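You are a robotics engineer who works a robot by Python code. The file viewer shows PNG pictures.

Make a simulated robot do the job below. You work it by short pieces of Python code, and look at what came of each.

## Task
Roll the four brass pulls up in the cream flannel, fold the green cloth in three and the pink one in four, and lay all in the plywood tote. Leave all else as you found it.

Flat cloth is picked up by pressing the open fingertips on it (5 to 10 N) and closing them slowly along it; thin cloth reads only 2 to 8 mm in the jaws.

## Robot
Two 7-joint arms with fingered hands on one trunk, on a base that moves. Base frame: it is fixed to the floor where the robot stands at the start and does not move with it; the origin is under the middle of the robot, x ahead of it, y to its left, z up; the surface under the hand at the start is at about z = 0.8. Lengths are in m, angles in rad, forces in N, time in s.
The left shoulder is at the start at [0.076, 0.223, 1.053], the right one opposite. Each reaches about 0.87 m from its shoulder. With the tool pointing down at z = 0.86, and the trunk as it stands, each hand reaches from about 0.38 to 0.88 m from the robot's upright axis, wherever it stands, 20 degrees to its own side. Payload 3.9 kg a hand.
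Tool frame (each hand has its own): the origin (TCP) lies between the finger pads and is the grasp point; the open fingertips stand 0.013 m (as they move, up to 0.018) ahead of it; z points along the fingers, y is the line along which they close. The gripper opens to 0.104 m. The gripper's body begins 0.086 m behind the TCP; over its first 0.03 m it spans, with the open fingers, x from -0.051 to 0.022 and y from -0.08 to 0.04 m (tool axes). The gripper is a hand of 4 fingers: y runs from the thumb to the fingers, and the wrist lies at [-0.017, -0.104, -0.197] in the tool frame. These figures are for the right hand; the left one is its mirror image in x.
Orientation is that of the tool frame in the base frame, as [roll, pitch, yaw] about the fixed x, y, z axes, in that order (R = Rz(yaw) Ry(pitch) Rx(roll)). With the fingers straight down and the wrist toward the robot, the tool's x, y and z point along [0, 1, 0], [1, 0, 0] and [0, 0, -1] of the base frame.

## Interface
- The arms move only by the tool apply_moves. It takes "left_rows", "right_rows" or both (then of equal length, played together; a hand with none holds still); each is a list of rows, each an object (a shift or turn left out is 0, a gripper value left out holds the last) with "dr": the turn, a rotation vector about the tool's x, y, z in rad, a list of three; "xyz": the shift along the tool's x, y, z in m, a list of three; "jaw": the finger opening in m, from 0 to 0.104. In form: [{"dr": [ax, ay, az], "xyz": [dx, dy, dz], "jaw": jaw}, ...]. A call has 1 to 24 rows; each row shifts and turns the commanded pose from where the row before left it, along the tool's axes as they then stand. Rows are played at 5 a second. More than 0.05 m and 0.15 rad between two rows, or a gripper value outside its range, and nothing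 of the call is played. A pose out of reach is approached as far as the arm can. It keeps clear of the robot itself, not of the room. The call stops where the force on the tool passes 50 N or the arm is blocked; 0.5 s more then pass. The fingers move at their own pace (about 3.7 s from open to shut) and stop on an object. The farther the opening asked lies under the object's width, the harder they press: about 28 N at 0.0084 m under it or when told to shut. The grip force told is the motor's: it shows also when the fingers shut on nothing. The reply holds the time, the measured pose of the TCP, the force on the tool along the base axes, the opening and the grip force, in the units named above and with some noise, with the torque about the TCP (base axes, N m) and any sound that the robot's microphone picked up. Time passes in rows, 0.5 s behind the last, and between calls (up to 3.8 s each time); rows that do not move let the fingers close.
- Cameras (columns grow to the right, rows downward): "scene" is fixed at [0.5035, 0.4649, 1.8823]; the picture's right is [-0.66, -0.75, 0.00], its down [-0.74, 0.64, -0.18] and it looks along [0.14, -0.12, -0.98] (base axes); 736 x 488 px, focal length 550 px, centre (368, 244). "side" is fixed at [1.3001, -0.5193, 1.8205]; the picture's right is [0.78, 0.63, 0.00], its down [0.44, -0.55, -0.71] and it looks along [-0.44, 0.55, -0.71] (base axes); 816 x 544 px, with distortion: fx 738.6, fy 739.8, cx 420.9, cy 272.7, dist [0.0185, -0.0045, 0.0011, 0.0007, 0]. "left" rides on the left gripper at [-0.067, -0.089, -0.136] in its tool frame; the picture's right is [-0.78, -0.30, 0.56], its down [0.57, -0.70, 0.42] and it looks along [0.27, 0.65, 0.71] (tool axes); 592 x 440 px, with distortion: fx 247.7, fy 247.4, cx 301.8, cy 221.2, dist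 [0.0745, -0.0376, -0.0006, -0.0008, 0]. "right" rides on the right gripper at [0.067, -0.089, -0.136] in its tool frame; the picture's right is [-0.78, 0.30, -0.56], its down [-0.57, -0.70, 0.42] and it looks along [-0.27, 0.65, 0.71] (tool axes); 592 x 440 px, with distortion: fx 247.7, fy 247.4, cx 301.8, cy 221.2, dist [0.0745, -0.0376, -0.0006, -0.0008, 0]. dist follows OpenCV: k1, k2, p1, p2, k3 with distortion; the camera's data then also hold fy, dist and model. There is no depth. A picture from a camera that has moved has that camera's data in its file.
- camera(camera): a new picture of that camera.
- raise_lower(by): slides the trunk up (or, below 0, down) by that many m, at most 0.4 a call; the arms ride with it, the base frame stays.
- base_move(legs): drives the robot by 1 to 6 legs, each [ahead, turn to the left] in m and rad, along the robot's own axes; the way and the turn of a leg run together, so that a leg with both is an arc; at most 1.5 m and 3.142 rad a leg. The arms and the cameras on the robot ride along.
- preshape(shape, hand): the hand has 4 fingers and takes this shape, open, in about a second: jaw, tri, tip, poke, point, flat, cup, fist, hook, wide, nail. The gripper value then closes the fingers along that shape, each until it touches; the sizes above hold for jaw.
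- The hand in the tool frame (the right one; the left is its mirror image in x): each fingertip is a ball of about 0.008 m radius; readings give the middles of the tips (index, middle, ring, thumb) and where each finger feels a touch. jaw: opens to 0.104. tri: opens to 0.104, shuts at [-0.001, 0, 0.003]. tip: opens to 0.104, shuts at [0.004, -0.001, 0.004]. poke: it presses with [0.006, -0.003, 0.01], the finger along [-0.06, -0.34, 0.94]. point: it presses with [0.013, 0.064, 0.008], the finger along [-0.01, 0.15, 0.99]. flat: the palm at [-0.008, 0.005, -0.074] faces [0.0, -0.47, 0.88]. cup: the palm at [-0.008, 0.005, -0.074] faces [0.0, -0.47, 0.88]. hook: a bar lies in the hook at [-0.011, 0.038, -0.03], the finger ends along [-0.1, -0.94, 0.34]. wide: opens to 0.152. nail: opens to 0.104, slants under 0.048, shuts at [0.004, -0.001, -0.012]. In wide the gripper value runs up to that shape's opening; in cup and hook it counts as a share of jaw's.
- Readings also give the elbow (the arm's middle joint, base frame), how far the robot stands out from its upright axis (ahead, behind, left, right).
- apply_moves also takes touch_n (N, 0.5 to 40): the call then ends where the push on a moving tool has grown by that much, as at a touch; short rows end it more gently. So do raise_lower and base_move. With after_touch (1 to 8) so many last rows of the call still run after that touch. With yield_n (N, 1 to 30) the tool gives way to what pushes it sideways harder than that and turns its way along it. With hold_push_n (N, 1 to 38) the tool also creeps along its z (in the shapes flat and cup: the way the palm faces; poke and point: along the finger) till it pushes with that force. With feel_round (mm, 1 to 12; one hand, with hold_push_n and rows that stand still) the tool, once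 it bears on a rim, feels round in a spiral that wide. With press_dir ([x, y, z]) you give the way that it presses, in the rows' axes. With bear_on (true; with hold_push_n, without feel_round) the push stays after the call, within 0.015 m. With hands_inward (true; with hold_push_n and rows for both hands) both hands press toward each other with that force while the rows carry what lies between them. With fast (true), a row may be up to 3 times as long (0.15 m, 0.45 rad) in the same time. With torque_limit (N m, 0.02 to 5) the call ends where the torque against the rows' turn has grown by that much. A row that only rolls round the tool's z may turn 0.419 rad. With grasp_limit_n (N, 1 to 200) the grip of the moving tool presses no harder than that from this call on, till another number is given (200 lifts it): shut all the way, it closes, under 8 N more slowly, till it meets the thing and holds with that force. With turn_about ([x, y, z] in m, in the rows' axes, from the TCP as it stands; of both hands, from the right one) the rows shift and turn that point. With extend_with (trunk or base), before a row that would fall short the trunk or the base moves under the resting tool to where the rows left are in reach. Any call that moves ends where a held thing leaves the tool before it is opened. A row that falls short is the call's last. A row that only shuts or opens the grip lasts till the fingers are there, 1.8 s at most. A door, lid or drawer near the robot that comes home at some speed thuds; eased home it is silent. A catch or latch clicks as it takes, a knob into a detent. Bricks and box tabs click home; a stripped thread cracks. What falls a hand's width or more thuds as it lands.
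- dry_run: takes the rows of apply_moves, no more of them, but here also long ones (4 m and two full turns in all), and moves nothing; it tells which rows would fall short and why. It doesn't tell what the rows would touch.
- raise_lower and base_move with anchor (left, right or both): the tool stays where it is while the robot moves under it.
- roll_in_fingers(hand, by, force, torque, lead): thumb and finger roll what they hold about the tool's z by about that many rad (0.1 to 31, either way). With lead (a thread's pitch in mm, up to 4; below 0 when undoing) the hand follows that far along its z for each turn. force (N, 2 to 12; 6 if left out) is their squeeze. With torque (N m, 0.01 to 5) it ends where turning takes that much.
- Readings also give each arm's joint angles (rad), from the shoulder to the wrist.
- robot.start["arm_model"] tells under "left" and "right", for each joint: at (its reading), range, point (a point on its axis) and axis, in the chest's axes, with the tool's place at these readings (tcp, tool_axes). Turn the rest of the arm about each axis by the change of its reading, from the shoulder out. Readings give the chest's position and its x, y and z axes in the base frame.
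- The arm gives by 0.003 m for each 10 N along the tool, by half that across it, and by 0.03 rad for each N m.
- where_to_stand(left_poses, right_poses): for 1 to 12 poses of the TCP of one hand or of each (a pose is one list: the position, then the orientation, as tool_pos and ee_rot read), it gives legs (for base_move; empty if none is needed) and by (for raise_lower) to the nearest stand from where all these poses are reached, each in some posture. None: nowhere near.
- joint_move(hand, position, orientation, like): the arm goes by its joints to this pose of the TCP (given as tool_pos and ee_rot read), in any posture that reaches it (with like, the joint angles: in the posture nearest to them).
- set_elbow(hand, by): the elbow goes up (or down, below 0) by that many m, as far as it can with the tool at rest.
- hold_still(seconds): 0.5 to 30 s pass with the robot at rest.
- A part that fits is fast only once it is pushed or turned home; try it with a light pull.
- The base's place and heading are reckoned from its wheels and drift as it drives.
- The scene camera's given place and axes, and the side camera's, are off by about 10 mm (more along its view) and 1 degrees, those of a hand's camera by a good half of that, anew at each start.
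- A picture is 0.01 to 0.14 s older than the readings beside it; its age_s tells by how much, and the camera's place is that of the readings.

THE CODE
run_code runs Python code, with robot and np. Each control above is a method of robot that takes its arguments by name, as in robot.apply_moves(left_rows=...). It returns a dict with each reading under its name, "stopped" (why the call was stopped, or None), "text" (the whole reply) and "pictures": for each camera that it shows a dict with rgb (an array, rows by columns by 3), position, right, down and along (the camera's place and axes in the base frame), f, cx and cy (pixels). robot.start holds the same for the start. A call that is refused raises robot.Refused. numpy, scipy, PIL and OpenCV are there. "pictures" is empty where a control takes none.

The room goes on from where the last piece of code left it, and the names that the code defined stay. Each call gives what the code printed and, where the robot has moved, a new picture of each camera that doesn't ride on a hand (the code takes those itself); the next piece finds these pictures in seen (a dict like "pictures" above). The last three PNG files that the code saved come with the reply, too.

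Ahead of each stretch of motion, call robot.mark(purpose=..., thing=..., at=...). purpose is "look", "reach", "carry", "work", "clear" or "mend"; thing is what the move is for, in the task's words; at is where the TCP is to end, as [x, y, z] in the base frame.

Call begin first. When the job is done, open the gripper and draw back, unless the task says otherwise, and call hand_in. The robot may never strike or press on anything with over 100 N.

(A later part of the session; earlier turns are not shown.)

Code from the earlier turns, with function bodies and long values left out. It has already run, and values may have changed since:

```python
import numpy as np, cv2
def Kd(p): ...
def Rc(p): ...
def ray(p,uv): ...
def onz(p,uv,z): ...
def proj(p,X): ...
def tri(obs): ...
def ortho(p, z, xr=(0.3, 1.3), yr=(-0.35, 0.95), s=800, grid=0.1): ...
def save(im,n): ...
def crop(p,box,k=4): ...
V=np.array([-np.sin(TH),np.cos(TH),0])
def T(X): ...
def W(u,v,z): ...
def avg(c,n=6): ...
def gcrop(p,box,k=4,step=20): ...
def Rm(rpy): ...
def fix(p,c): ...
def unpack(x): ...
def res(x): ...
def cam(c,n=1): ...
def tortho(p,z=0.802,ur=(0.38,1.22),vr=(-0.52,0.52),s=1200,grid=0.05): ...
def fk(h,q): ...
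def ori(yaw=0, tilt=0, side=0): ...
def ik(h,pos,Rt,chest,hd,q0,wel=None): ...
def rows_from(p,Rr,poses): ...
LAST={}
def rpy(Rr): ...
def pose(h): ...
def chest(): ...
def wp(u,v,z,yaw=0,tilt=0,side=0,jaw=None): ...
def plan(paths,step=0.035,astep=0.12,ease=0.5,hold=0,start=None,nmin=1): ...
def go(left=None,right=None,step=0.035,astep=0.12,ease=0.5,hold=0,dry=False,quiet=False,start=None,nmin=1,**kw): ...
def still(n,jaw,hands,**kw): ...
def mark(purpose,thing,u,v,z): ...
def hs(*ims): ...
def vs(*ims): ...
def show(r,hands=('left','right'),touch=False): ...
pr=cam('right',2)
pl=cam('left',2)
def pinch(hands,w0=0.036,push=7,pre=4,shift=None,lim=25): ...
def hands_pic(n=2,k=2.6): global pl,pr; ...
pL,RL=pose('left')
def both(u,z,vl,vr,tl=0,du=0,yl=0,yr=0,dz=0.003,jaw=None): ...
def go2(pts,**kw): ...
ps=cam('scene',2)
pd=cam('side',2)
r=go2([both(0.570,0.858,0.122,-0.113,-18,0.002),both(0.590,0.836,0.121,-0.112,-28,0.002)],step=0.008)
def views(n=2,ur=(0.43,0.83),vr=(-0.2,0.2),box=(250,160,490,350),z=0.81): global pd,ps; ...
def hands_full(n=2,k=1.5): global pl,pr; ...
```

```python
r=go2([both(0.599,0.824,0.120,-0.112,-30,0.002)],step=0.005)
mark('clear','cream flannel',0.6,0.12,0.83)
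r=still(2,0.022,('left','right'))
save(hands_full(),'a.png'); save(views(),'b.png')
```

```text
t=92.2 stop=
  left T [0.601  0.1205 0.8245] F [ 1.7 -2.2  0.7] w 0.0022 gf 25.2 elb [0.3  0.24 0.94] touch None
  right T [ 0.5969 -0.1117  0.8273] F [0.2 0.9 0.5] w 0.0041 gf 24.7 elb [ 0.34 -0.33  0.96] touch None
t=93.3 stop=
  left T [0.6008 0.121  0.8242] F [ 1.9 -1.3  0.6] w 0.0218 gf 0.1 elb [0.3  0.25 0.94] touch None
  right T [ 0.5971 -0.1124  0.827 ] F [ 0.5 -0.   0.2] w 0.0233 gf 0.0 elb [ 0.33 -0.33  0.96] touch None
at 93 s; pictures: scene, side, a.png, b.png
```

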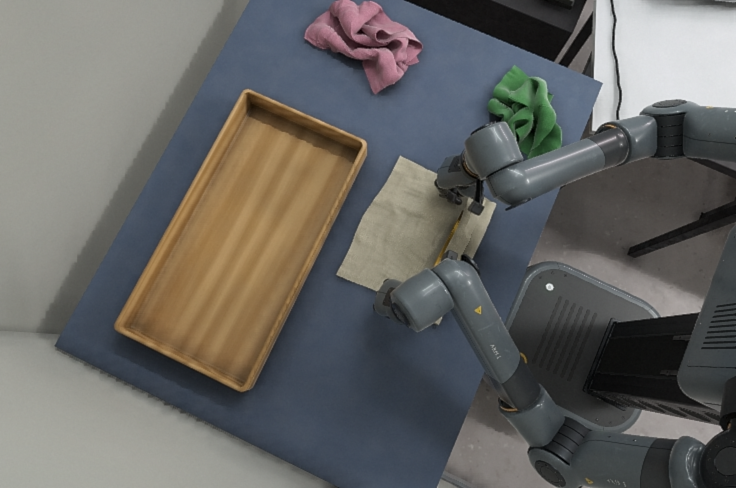

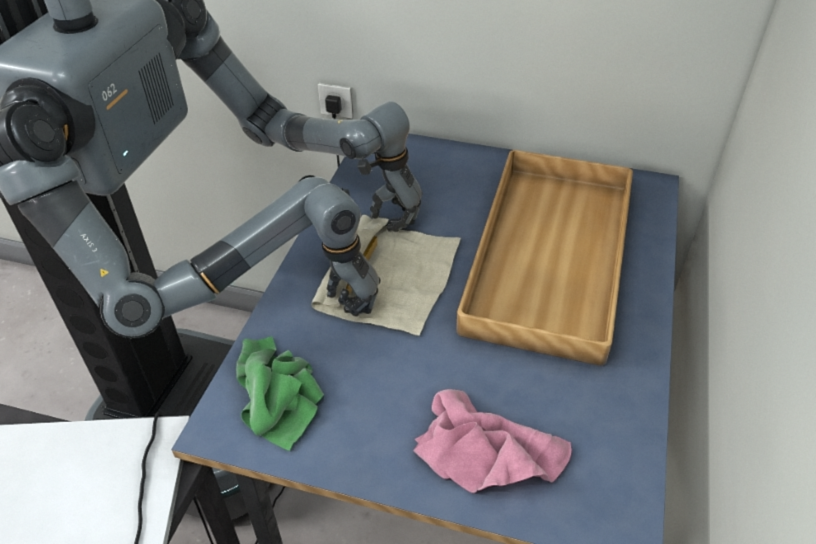

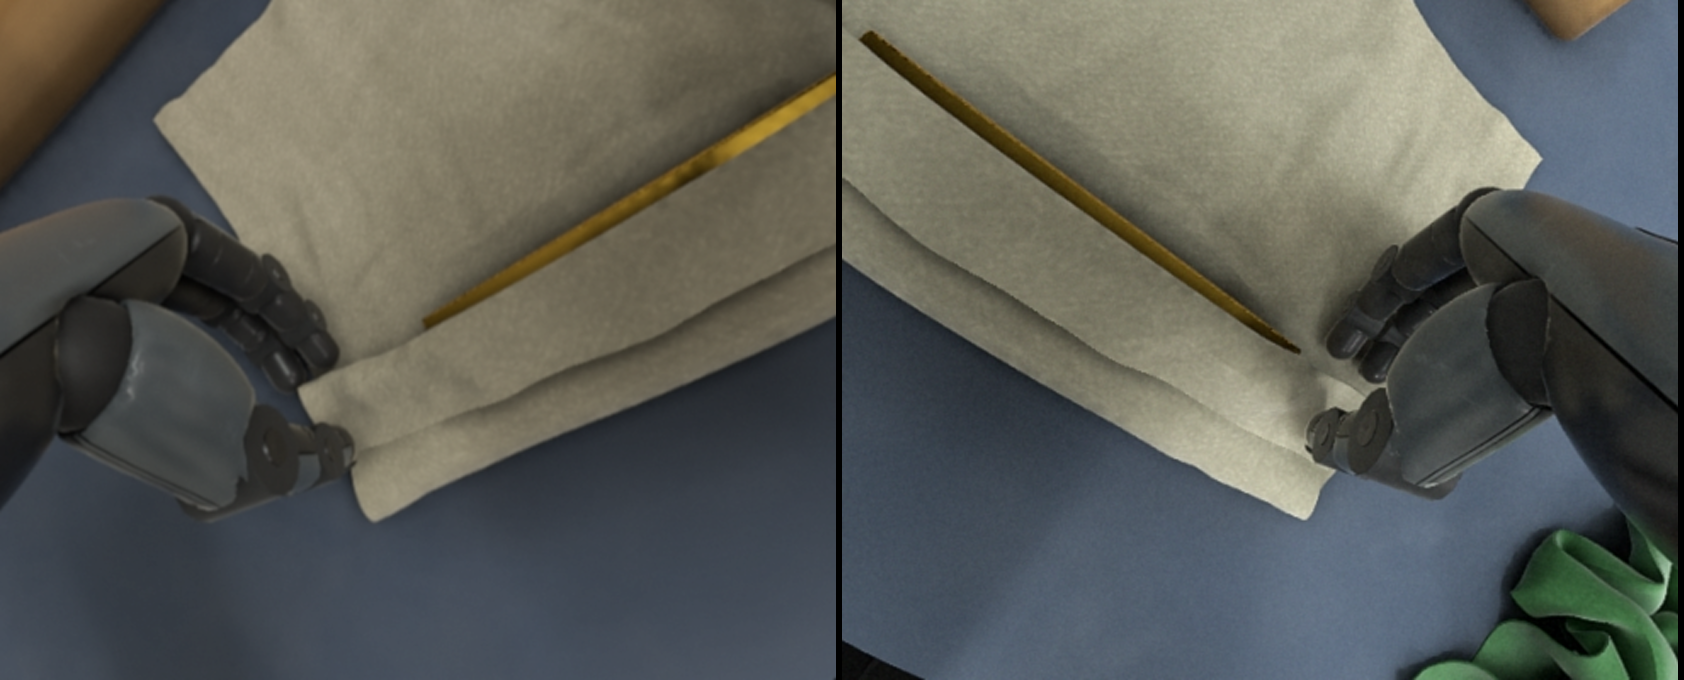

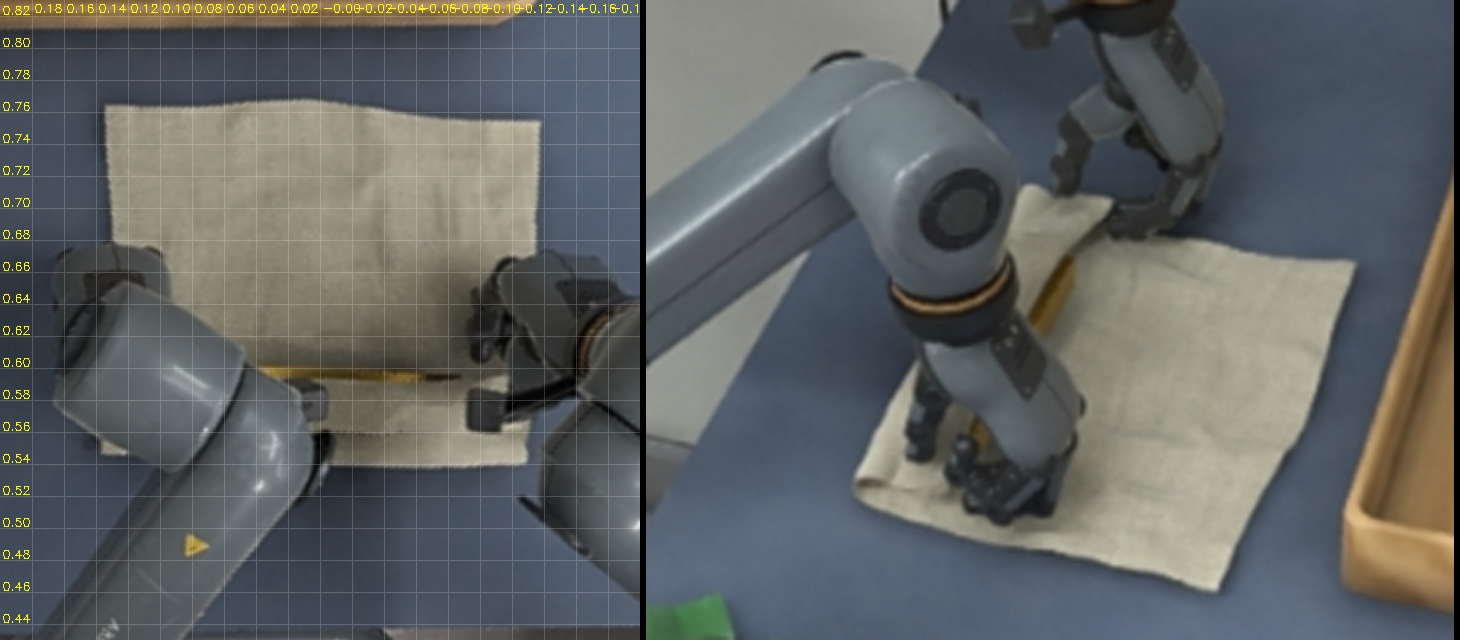

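```python
save(vs(hs(tortho(pl,0.815,(0.50,0.68),(-0.02,0.18),3600,0.01),tortho(pr,0.818,(0.50,0.68),(-0.17,0.03),3600,0.01))),'a.png')
save(gcrop(pd,(290,190,430,330),7,10),'b.png')
print(LAST['left_fingertips'],LAST['right_fingertips'])
```

```text
[[-0.0092, 0.0188, 0.0051], [0.0111, 0.0191, 0.0034], [0.0295, -0.0067, -0.0539], [-0.0001, -0.0204, 0.0037]] [[0.0073, 0.0192, 0.0042], [-0.0111, 0.019, 0.0042], [-0.0301, -0.0071, -0.0541], [0.0003, -0.0197, 0.0035]]
at 93 s; pictures: a.png, b.png
```

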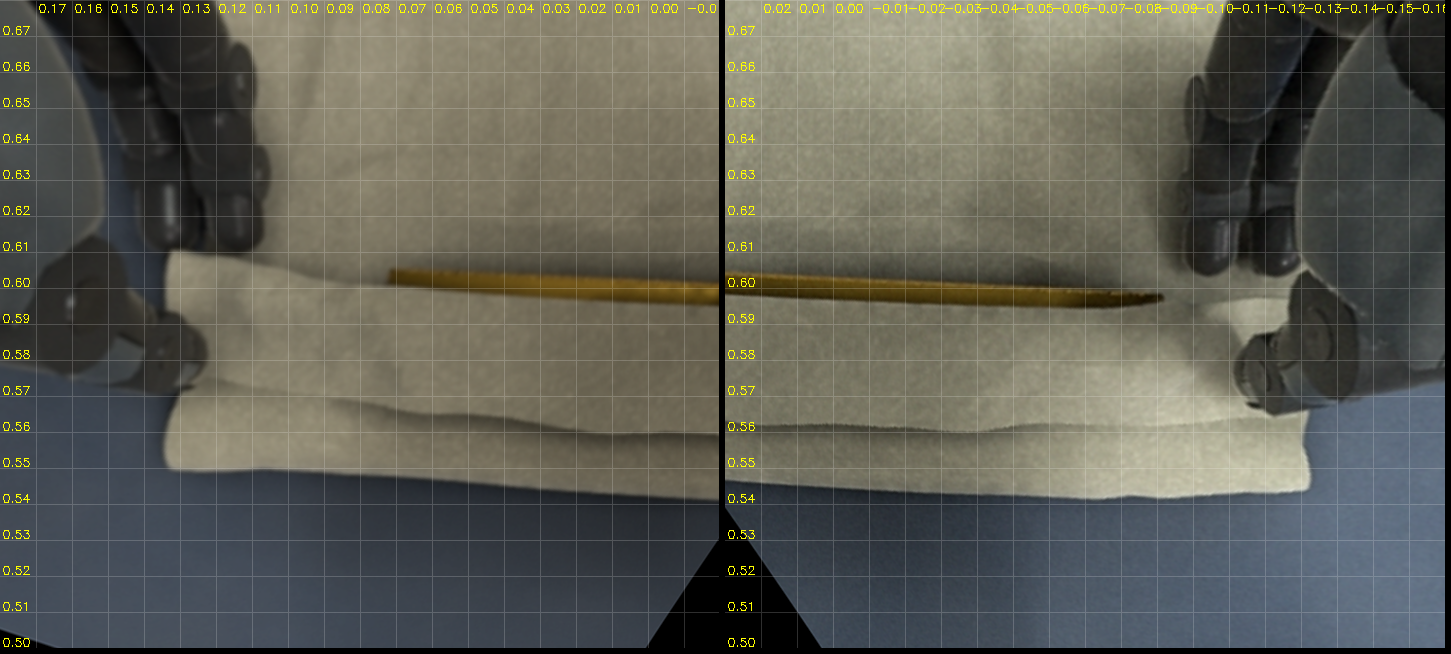

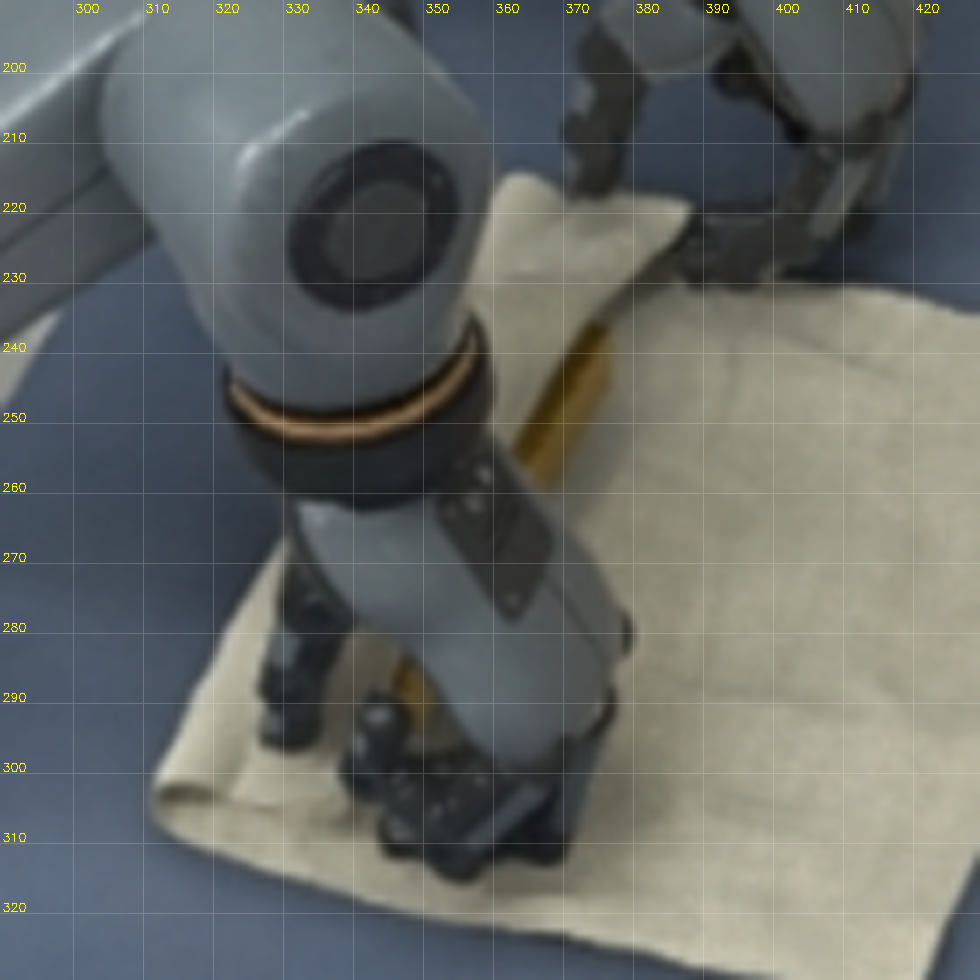

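```python
mark('work','cream flannel',0.665,0.118,0.821)
r=go(left=[wp(0.602,0.119,0.836,0,-12),wp(0.604,0.118,0.824,0,12)],right=[wp(0.595,-0.113,0.839,0,-12),wp(0.593,-0.113,0.828,0,12)],step=0.008)
r=still(4,None,('left','right'),hold_push_n=1.5)
save(hands_pic(),'a.png')
```

```text
t=95.5 stop=
  left T [0.6042 0.1179 0.8237] F [-0.5  0.2  0.1] w 0.0215 gf 0.0 elb [0.15 0.28 0.92] touch None
  right T [ 0.593  -0.1121  0.8276] F [ 0.2 -0.1  0.2] w 0.0229 gf 0.0 elb [ 0.24 -0.4   0.94] touch None
t=96.5 stop=
  left T [0.6041 0.1181 0.8212] F [-0.8  0.3 -0.2] w 0.0215 gf 0.1 elb [0.15 0.28 0.92] touch None
  right T [ 0.5934 -0.1133  0.8255] F [0.1 0.1 0. ] w 0.0229 gf 0.1 elb [ 0.24 -0.4   0.94] touch None
at 97 s; pictures: scene, side, a.png
```

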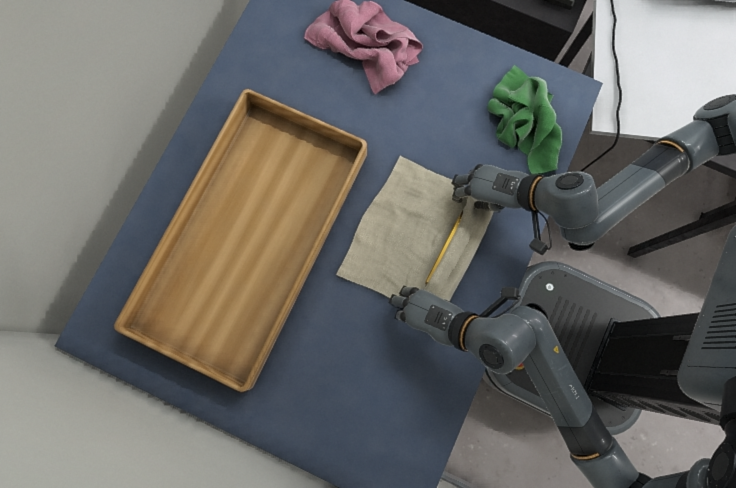

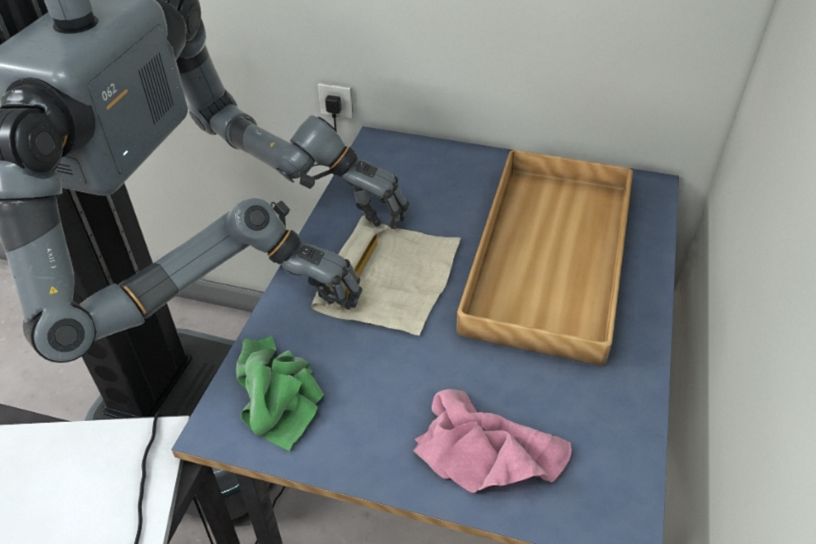

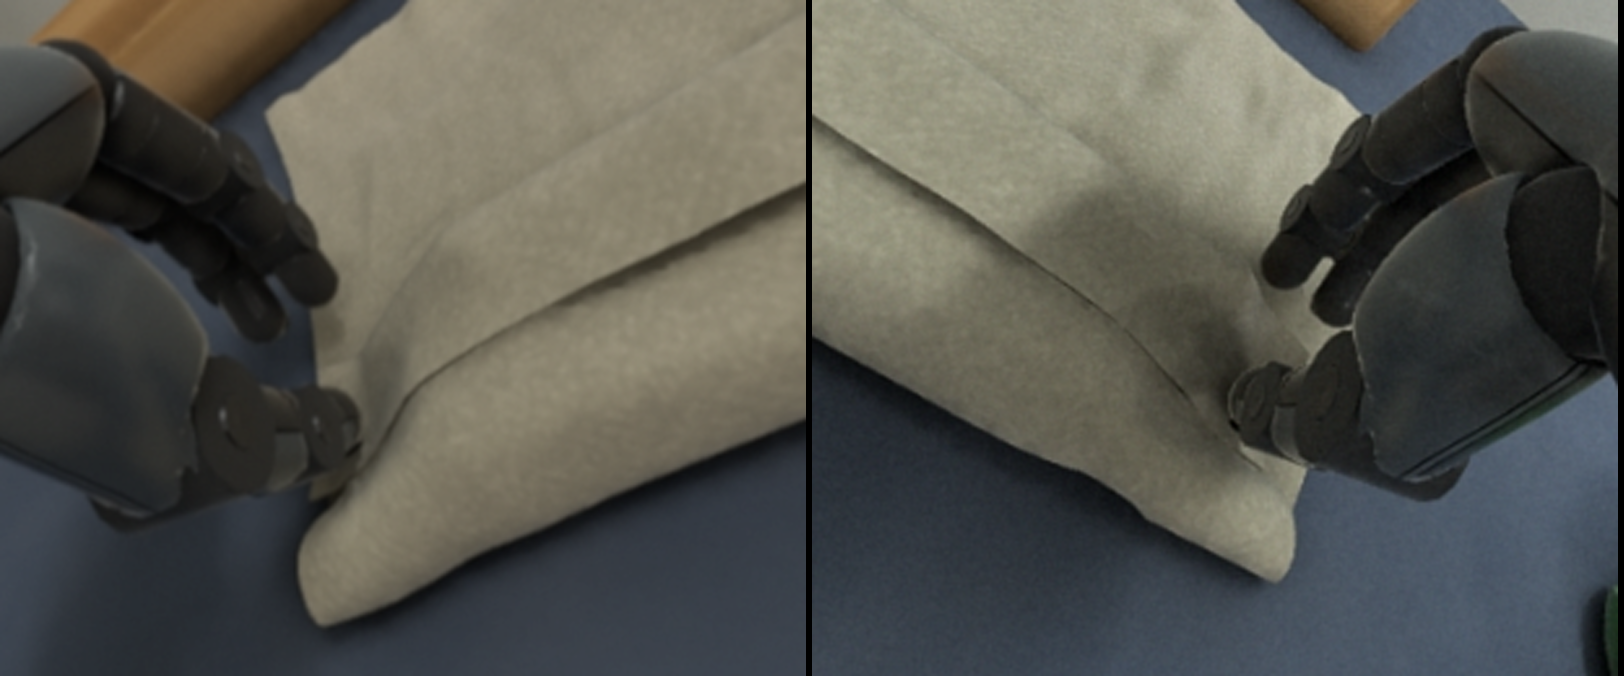

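```python
r=go(left=[wp(0.604,0.118,0.8185,0,12),wp(0.634,0.118,0.8185,0,12)],right=[wp(0.593,-0.113,0.8225,0,12),wp(0.623,-0.113,0.8225,0,12)],step=[0.0015,0.006],ease=0.3,hold=1)
save(hands_pic(),'a.png'); save(views(),'b.png')
```

```text
t=98.7 stop=
  left T [0.6338 0.1176 0.8188] F [-1.2  0.1  0.4] w 0.0204 gf 0.1 elb [0.18 0.27 0.92] touch None
  right T [ 0.6225 -0.1123  0.823 ] F [-0.8  0.1  0.1] w 0.0233 gf 0.1 elb [ 0.26 -0.39  0.94] touch None
at 99 s; pictures: scene, side, a.png, b.png
```

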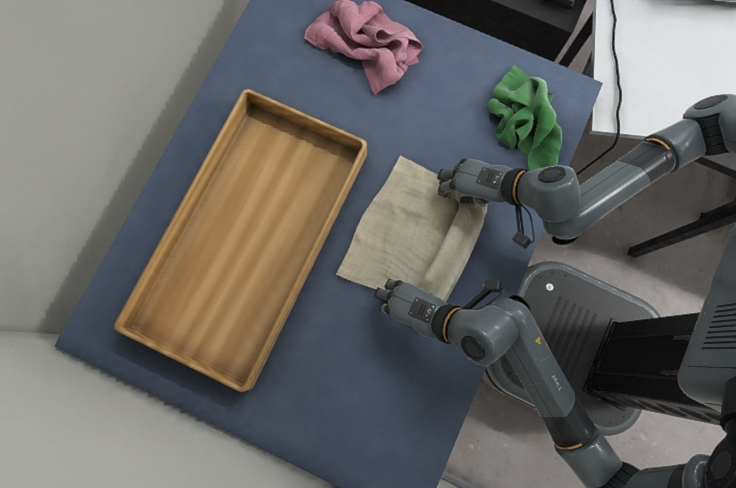

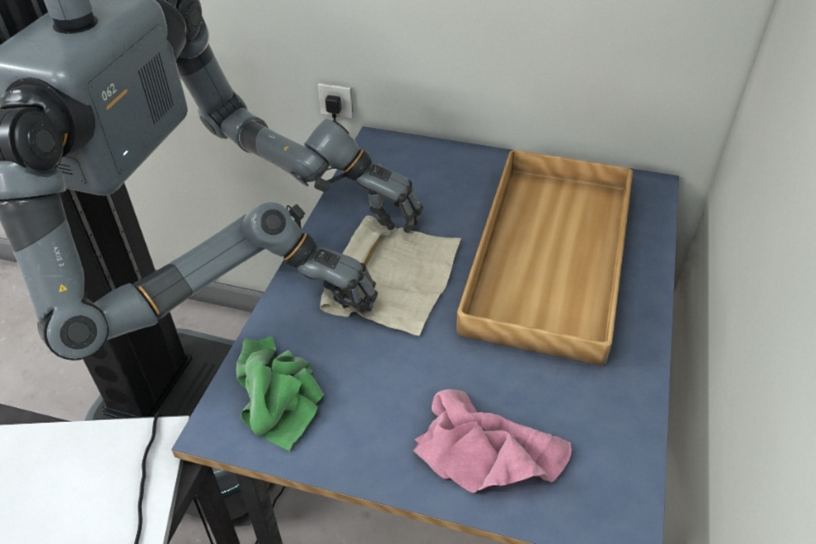

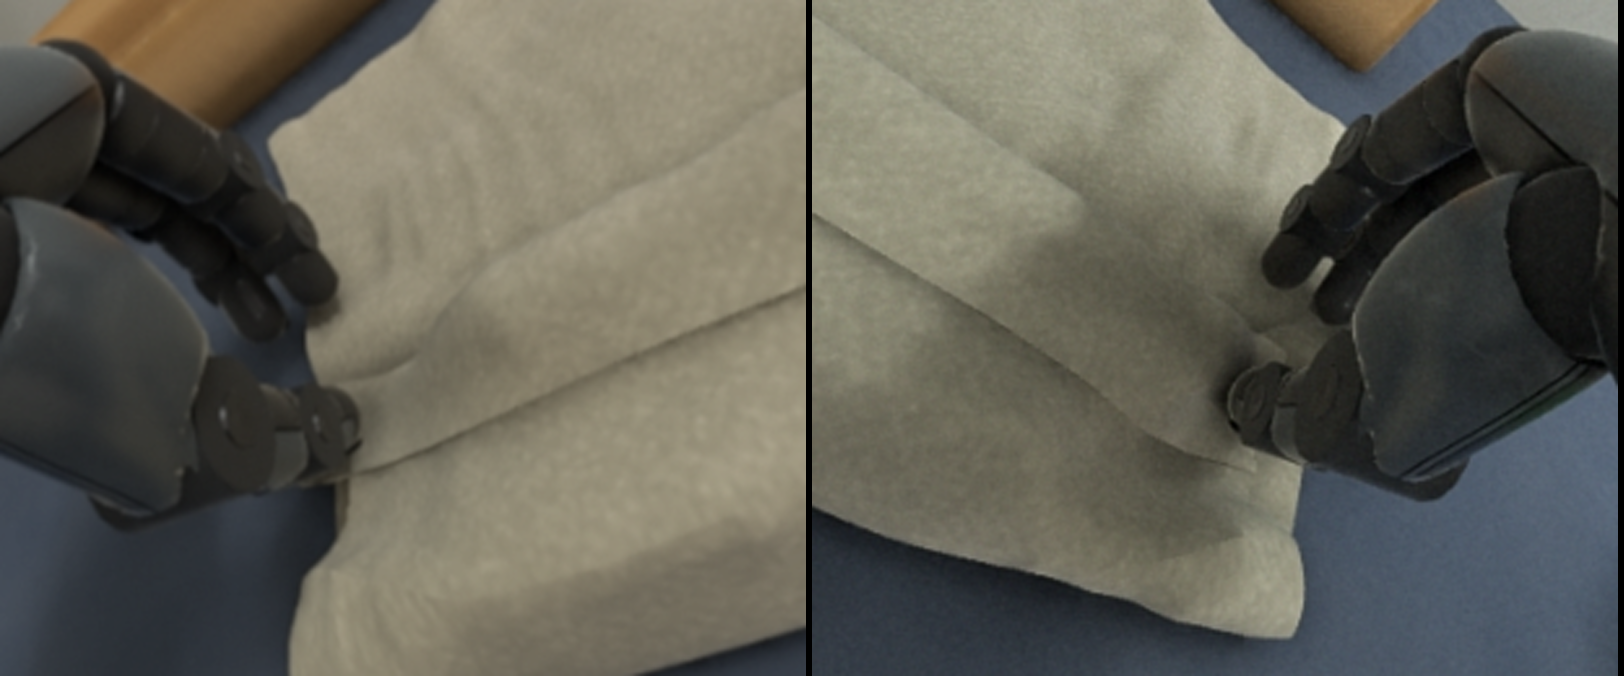

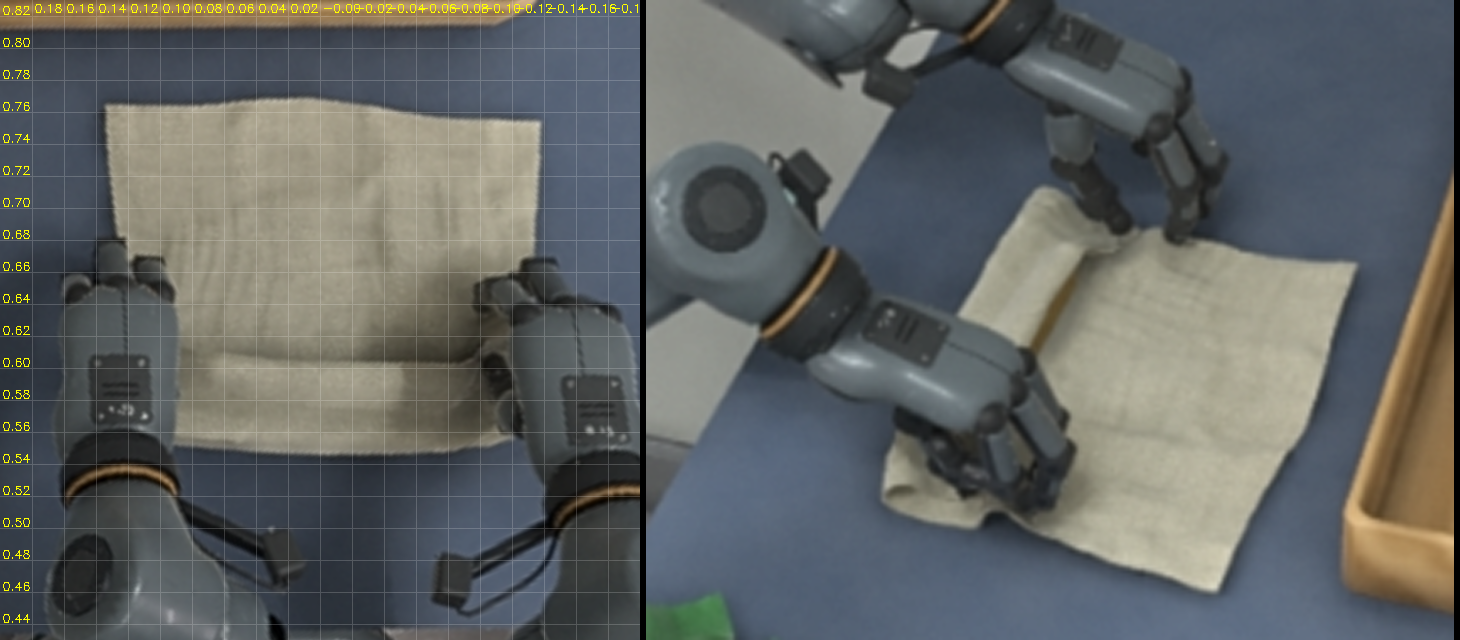

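```python
r=go(left=[wp(0.664,0.119,0.8188,0,12)],right=[wp(0.655,-0.114,0.8232,0,12)],step=0.006,ease=0.3,hold=1)
save(hands_pic(),'a.png'); save(views(),'b.png')
```

```text
t=100.4 stop=
  left T [0.6648 0.1192 0.8184] F [-0.8  0.3 -0.5] w 0.0204 gf 0.0 elb [0.21 0.27 0.92] touch None
  right T [ 0.6554 -0.1144  0.823 ] F [-0.1  0.   0.1] w 0.0233 gf 0.0 elb [ 0.28 -0.38  0.95] touch None
at 100 s; pictures: scene, side, a.png, b.png
```

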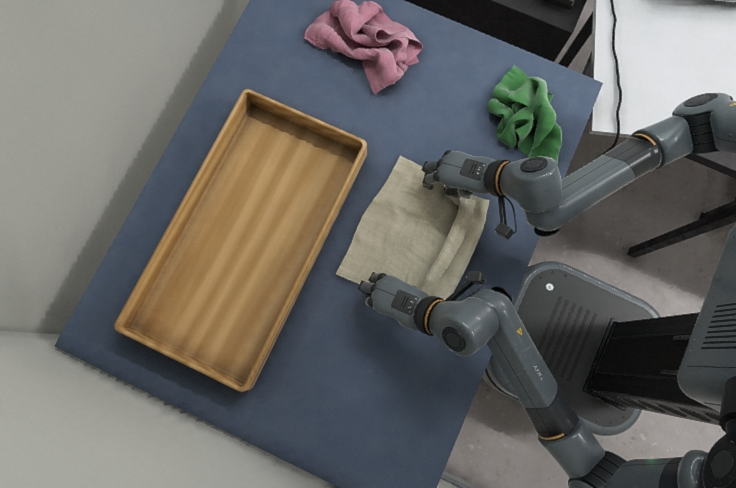

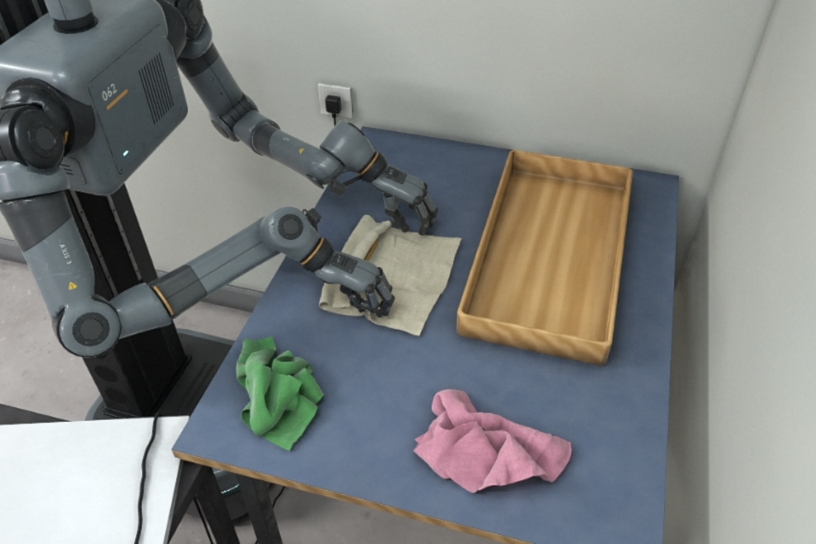

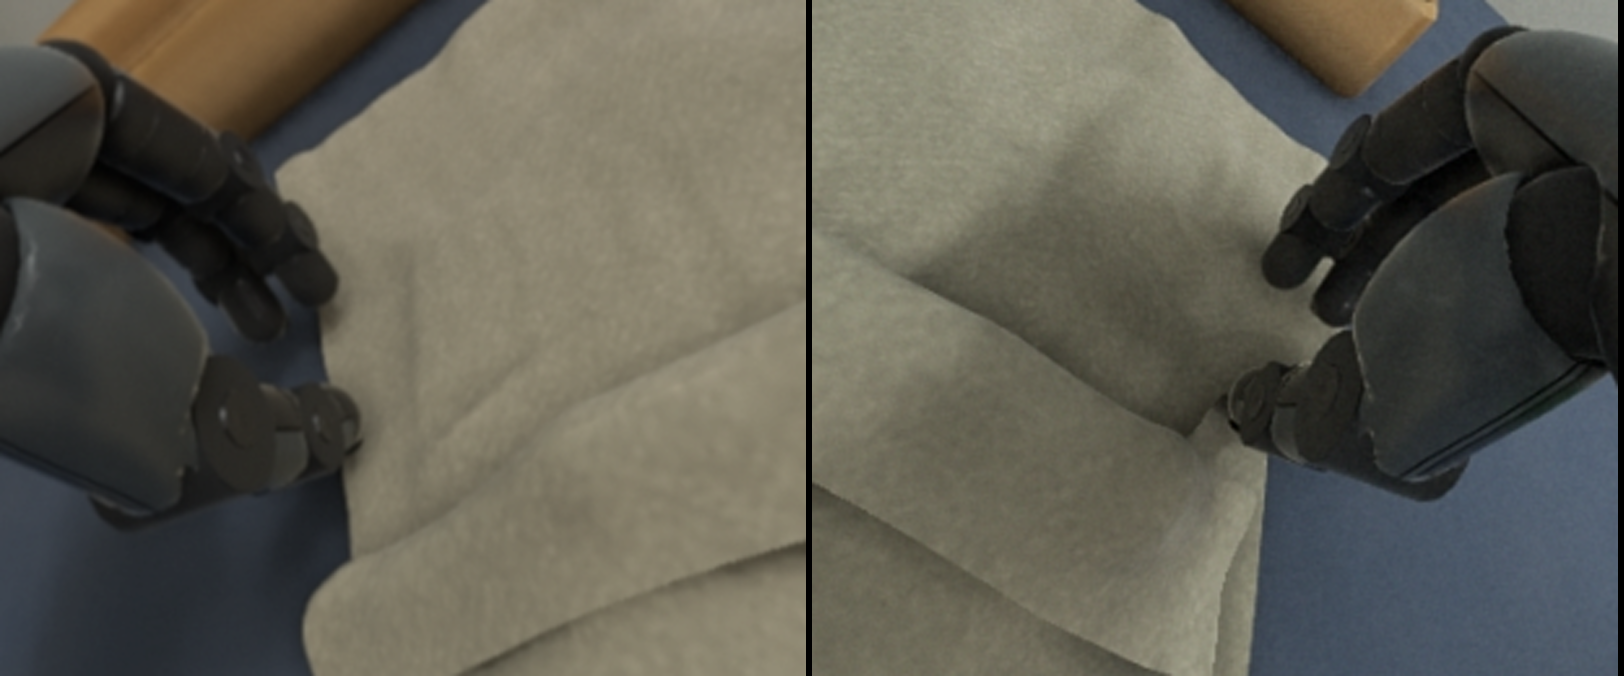

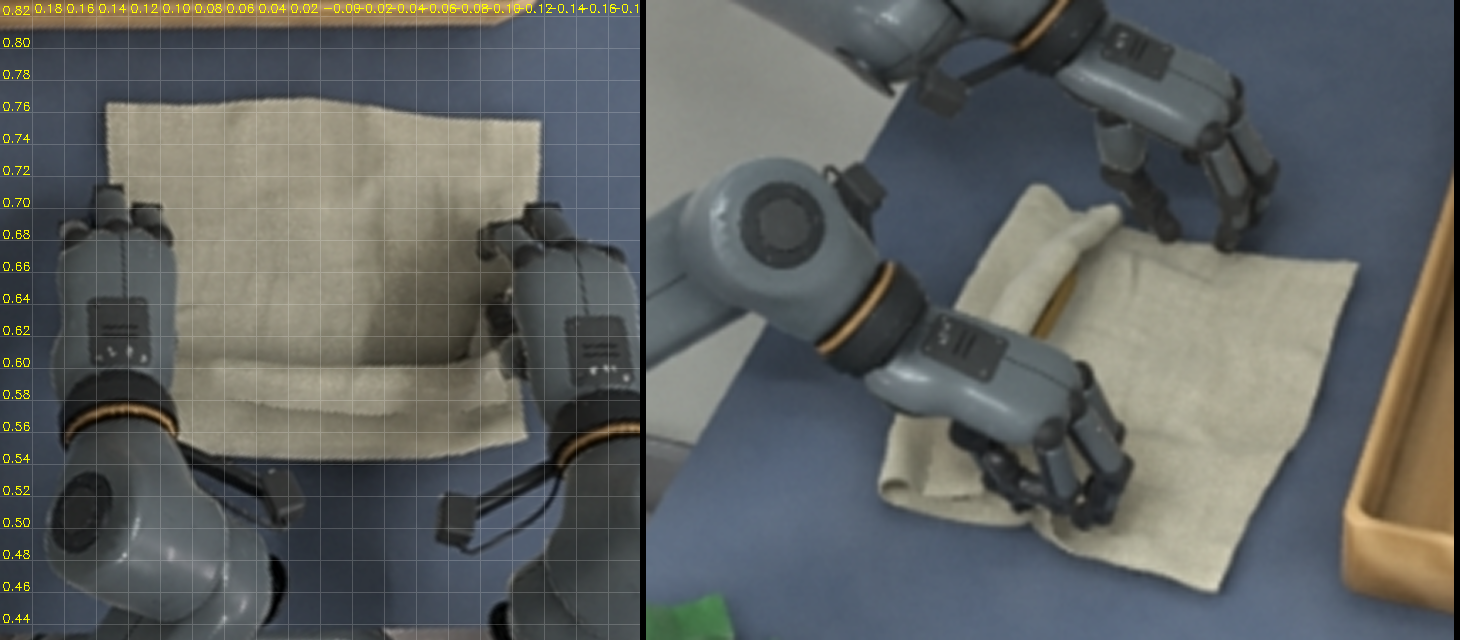

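```python
THUMB=np.array([0,-0.0195,0.004])
def wpt(pt,u,v,z,yaw=0,tilt=0,side=0,jaw=None):
    Rr=ori(yaw,tilt,side); return (W(u,v,z)-Rr@pt,Rr,jaw)
print(ori(0,0,20)[:,2]@V)
Lw=[wp(0.655,0.115,0.85,0,14,-5),wpt(THUMB,0.585,0.051,0.846,-8,18,-22)]
Rw=[wp(0.648,-0.11,0.854,0,14,5),wpt(THUMB,0.582,-0.047,0.850,8,18,22)]
for w,sg in((Lw[-1],-1),(Rw[-1],1)): print(T(w[0]),T(w[0]+w[1]@np.array([sg*0.067,-0.089,-0.136])),T(w[0]+w[1]@np.array([-sg*0.011,0.019,0.004])))
r=go(left=Lw,right=Rw,step=0.02,dry=True)
```

```text
0.34202014332566866
[0.6024 0.0501 0.8556] [0.4708 0.0573 0.9718] [0.6239 0.0558 0.854 ]
[ 0.5994 -0.0461  0.8596] [ 0.4678 -0.0533  0.9758] [ 0.6209 -0.0518  0.858 ]
DRY 7 rows: every row is in reach
left fingertips at the last pose, as now bent (base frame): [[0.556, 0.274, 0.861], [0.554, 0.292, 0.854], [0.506, 0.32, 0.891], [0.519, 0.273, 0.847]]
right fingertips at the last pose, as now bent (base frame): [[0.581, 0.207, 0.865], [0.592, 0.192, 0.858], [0.579, 0.138, 0.894], [0.554, 0.181, 0.85]]
at 100 s; pictures: scene, side
```

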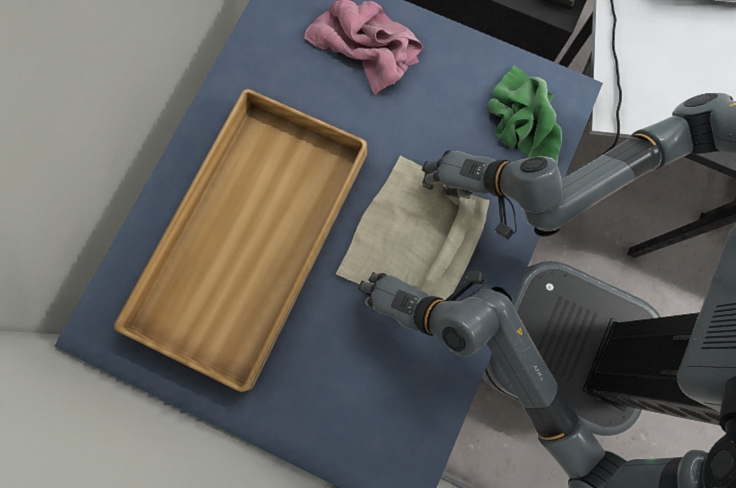

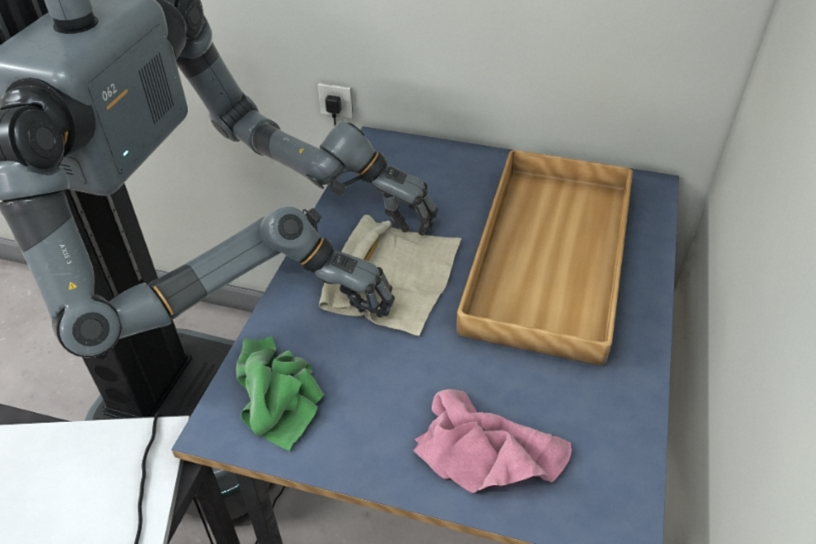

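```python
mark('mend','cream flannel',0.602,0.05,0.845)
r=go(left=Lw,right=Rw,step=[0.014,0.02])
pl=cam('left',2);pr=cam('right',2)
save(vs(tortho(pl,0.827,(0.52,0.64),(-0.14,0.15),4200,0.01),tortho(pr,0.827,(0.52,0.64),(-0.14,0.15),4200,0.01)),'a.png'); save(hands_full(),'b.png')
```

```text
t=102.5 stop=
  left T [0.6021 0.0498 0.8561] F [-0.1  0.1 -0.7] w 0.0204 gf 0.0 elb [0.14 0.29 0.92] touch None
  right T [ 0.5992 -0.0454  0.859 ] F [0.6 1.  0.1] w 0.0233 gf 0.1 elb [ 0.22 -0.4   0.94] touch None
at 102 s; pictures: scene, side, a.png, b.png
```

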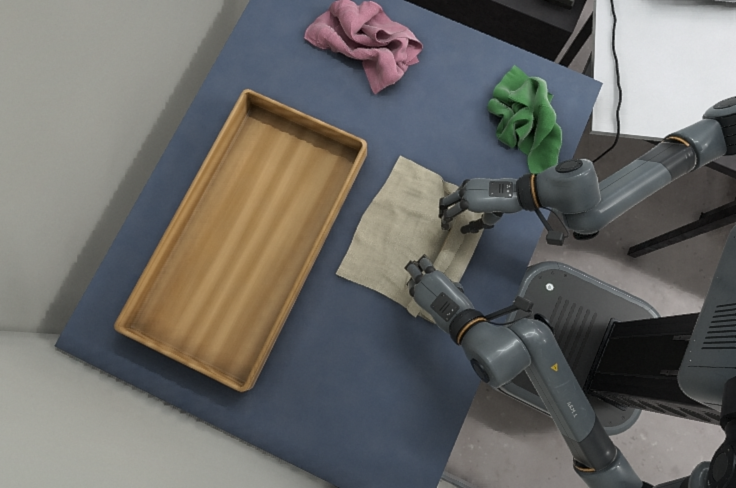

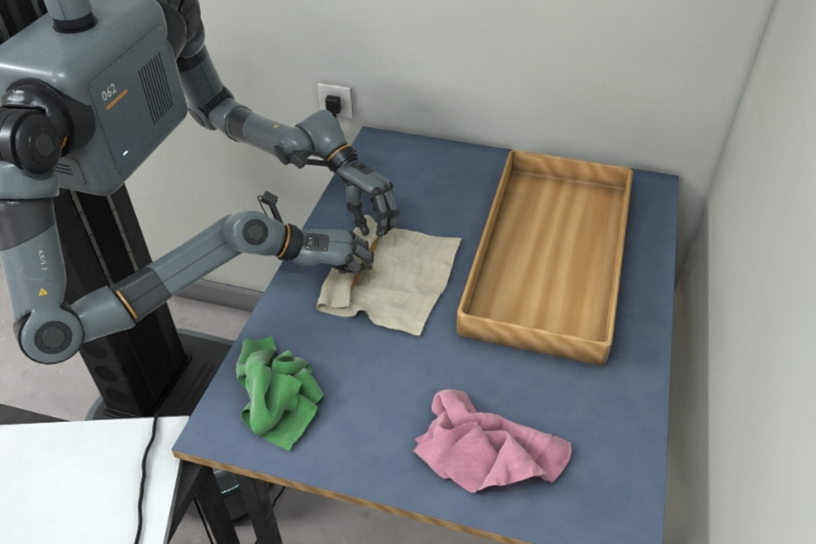

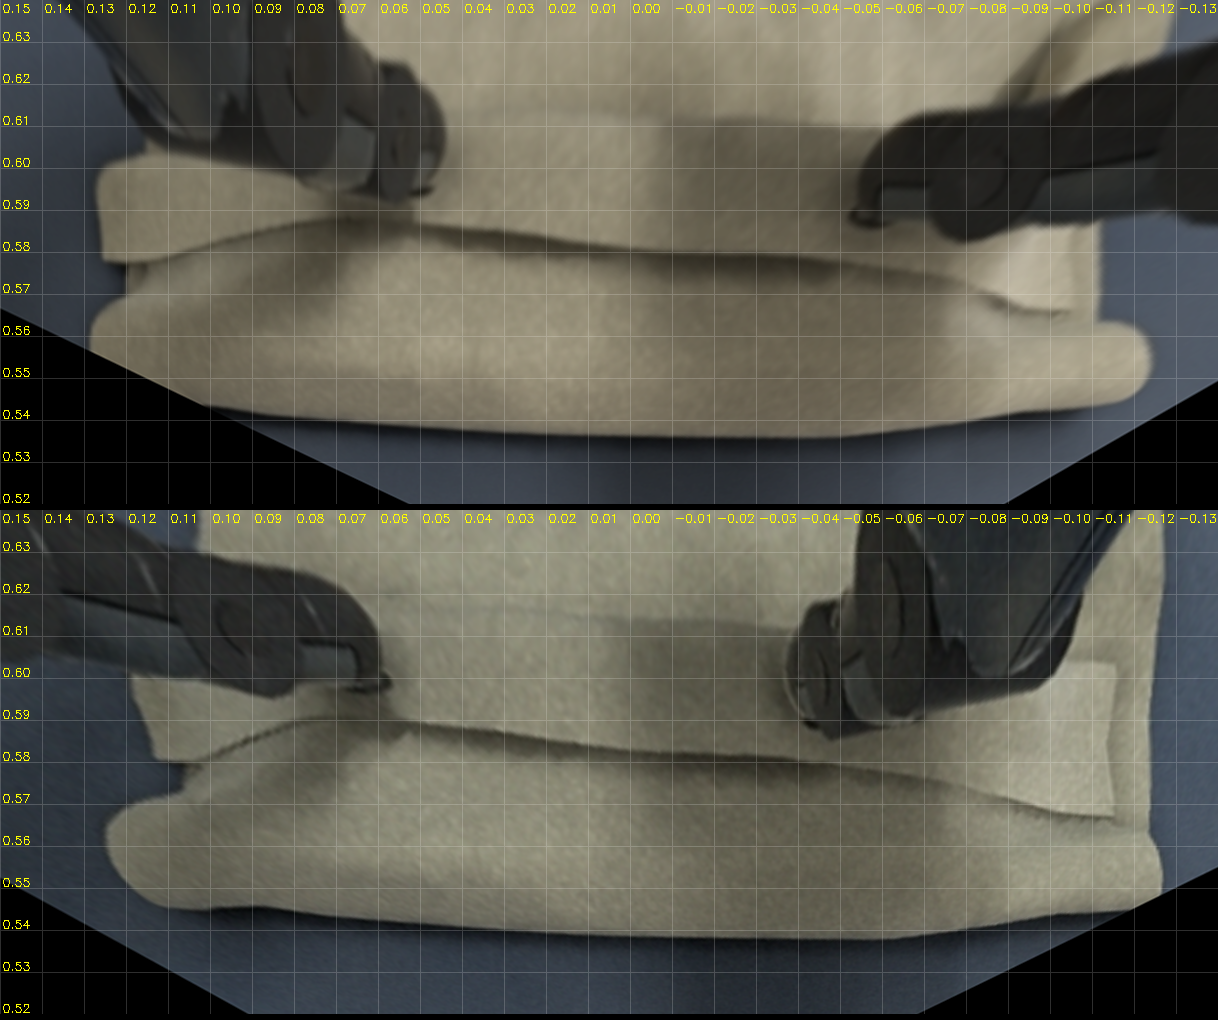

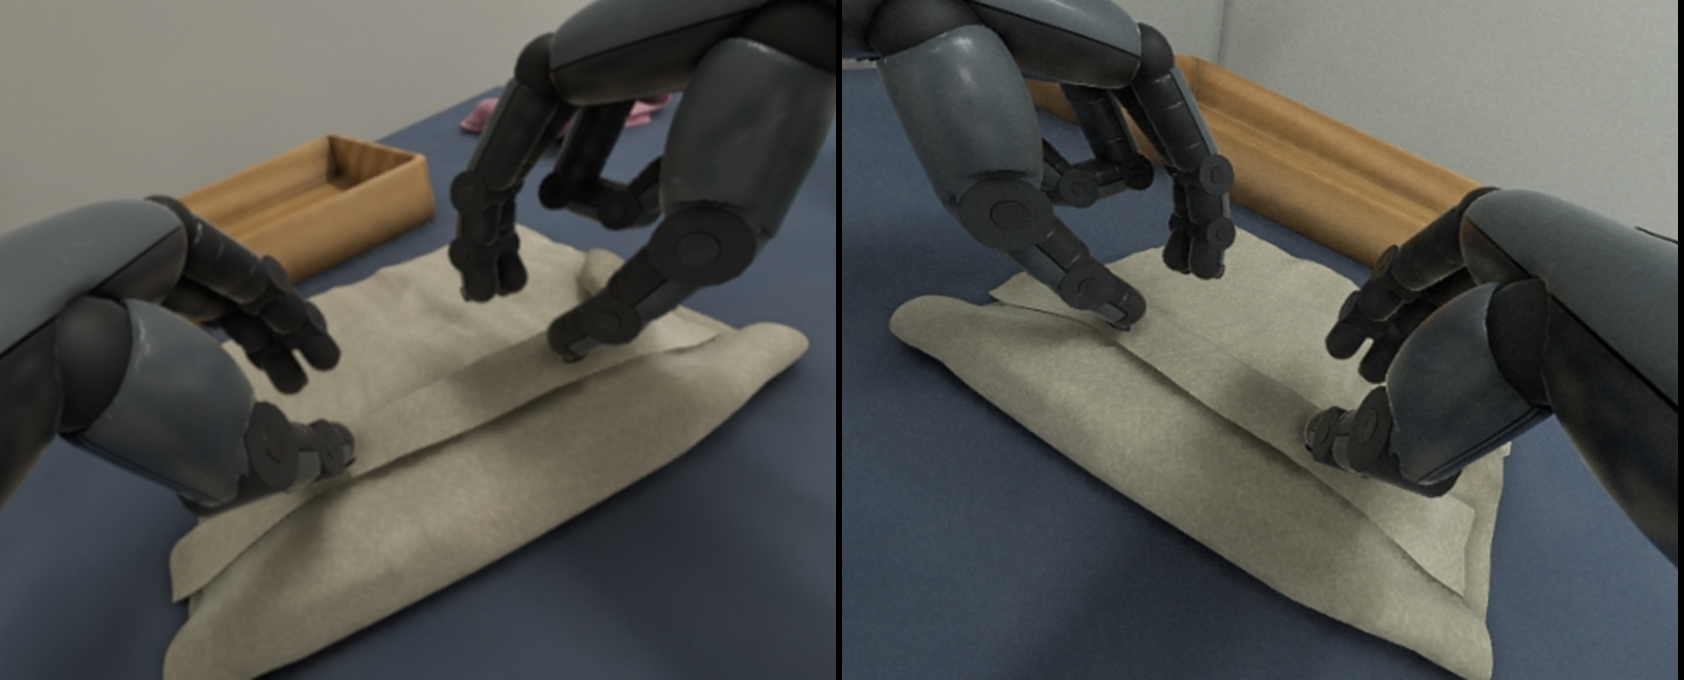

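```python
def thumbs(ul,ur,zl,zr): return wpt(THUMB,ul,0.051,zl,-8,18,-22),wpt(THUMB,ur,-0.047,zr,8,18,22)
r=go2([thumbs(0.575,0.567,0.843,0.847),thumbs(0.574,0.566,0.834,0.838)],step=[0.005,0.003],hold=2)
save(hands_full(),'b.png')
```

```text
t=104.3 stop=
  left T [0.5919 0.0502 0.8432] F [ 0.1 -0.  -0.5] w 0.0204 gf 0.1 elb [0.13 0.29 0.93] touch None
  right T [ 0.5841 -0.0467  0.8476] F [ 0.4  0.8 -0.2] w 0.0233 gf 0.1 elb [ 0.21 -0.4   0.94] touch None
at 104 s; pictures: scene, side, b.png
```

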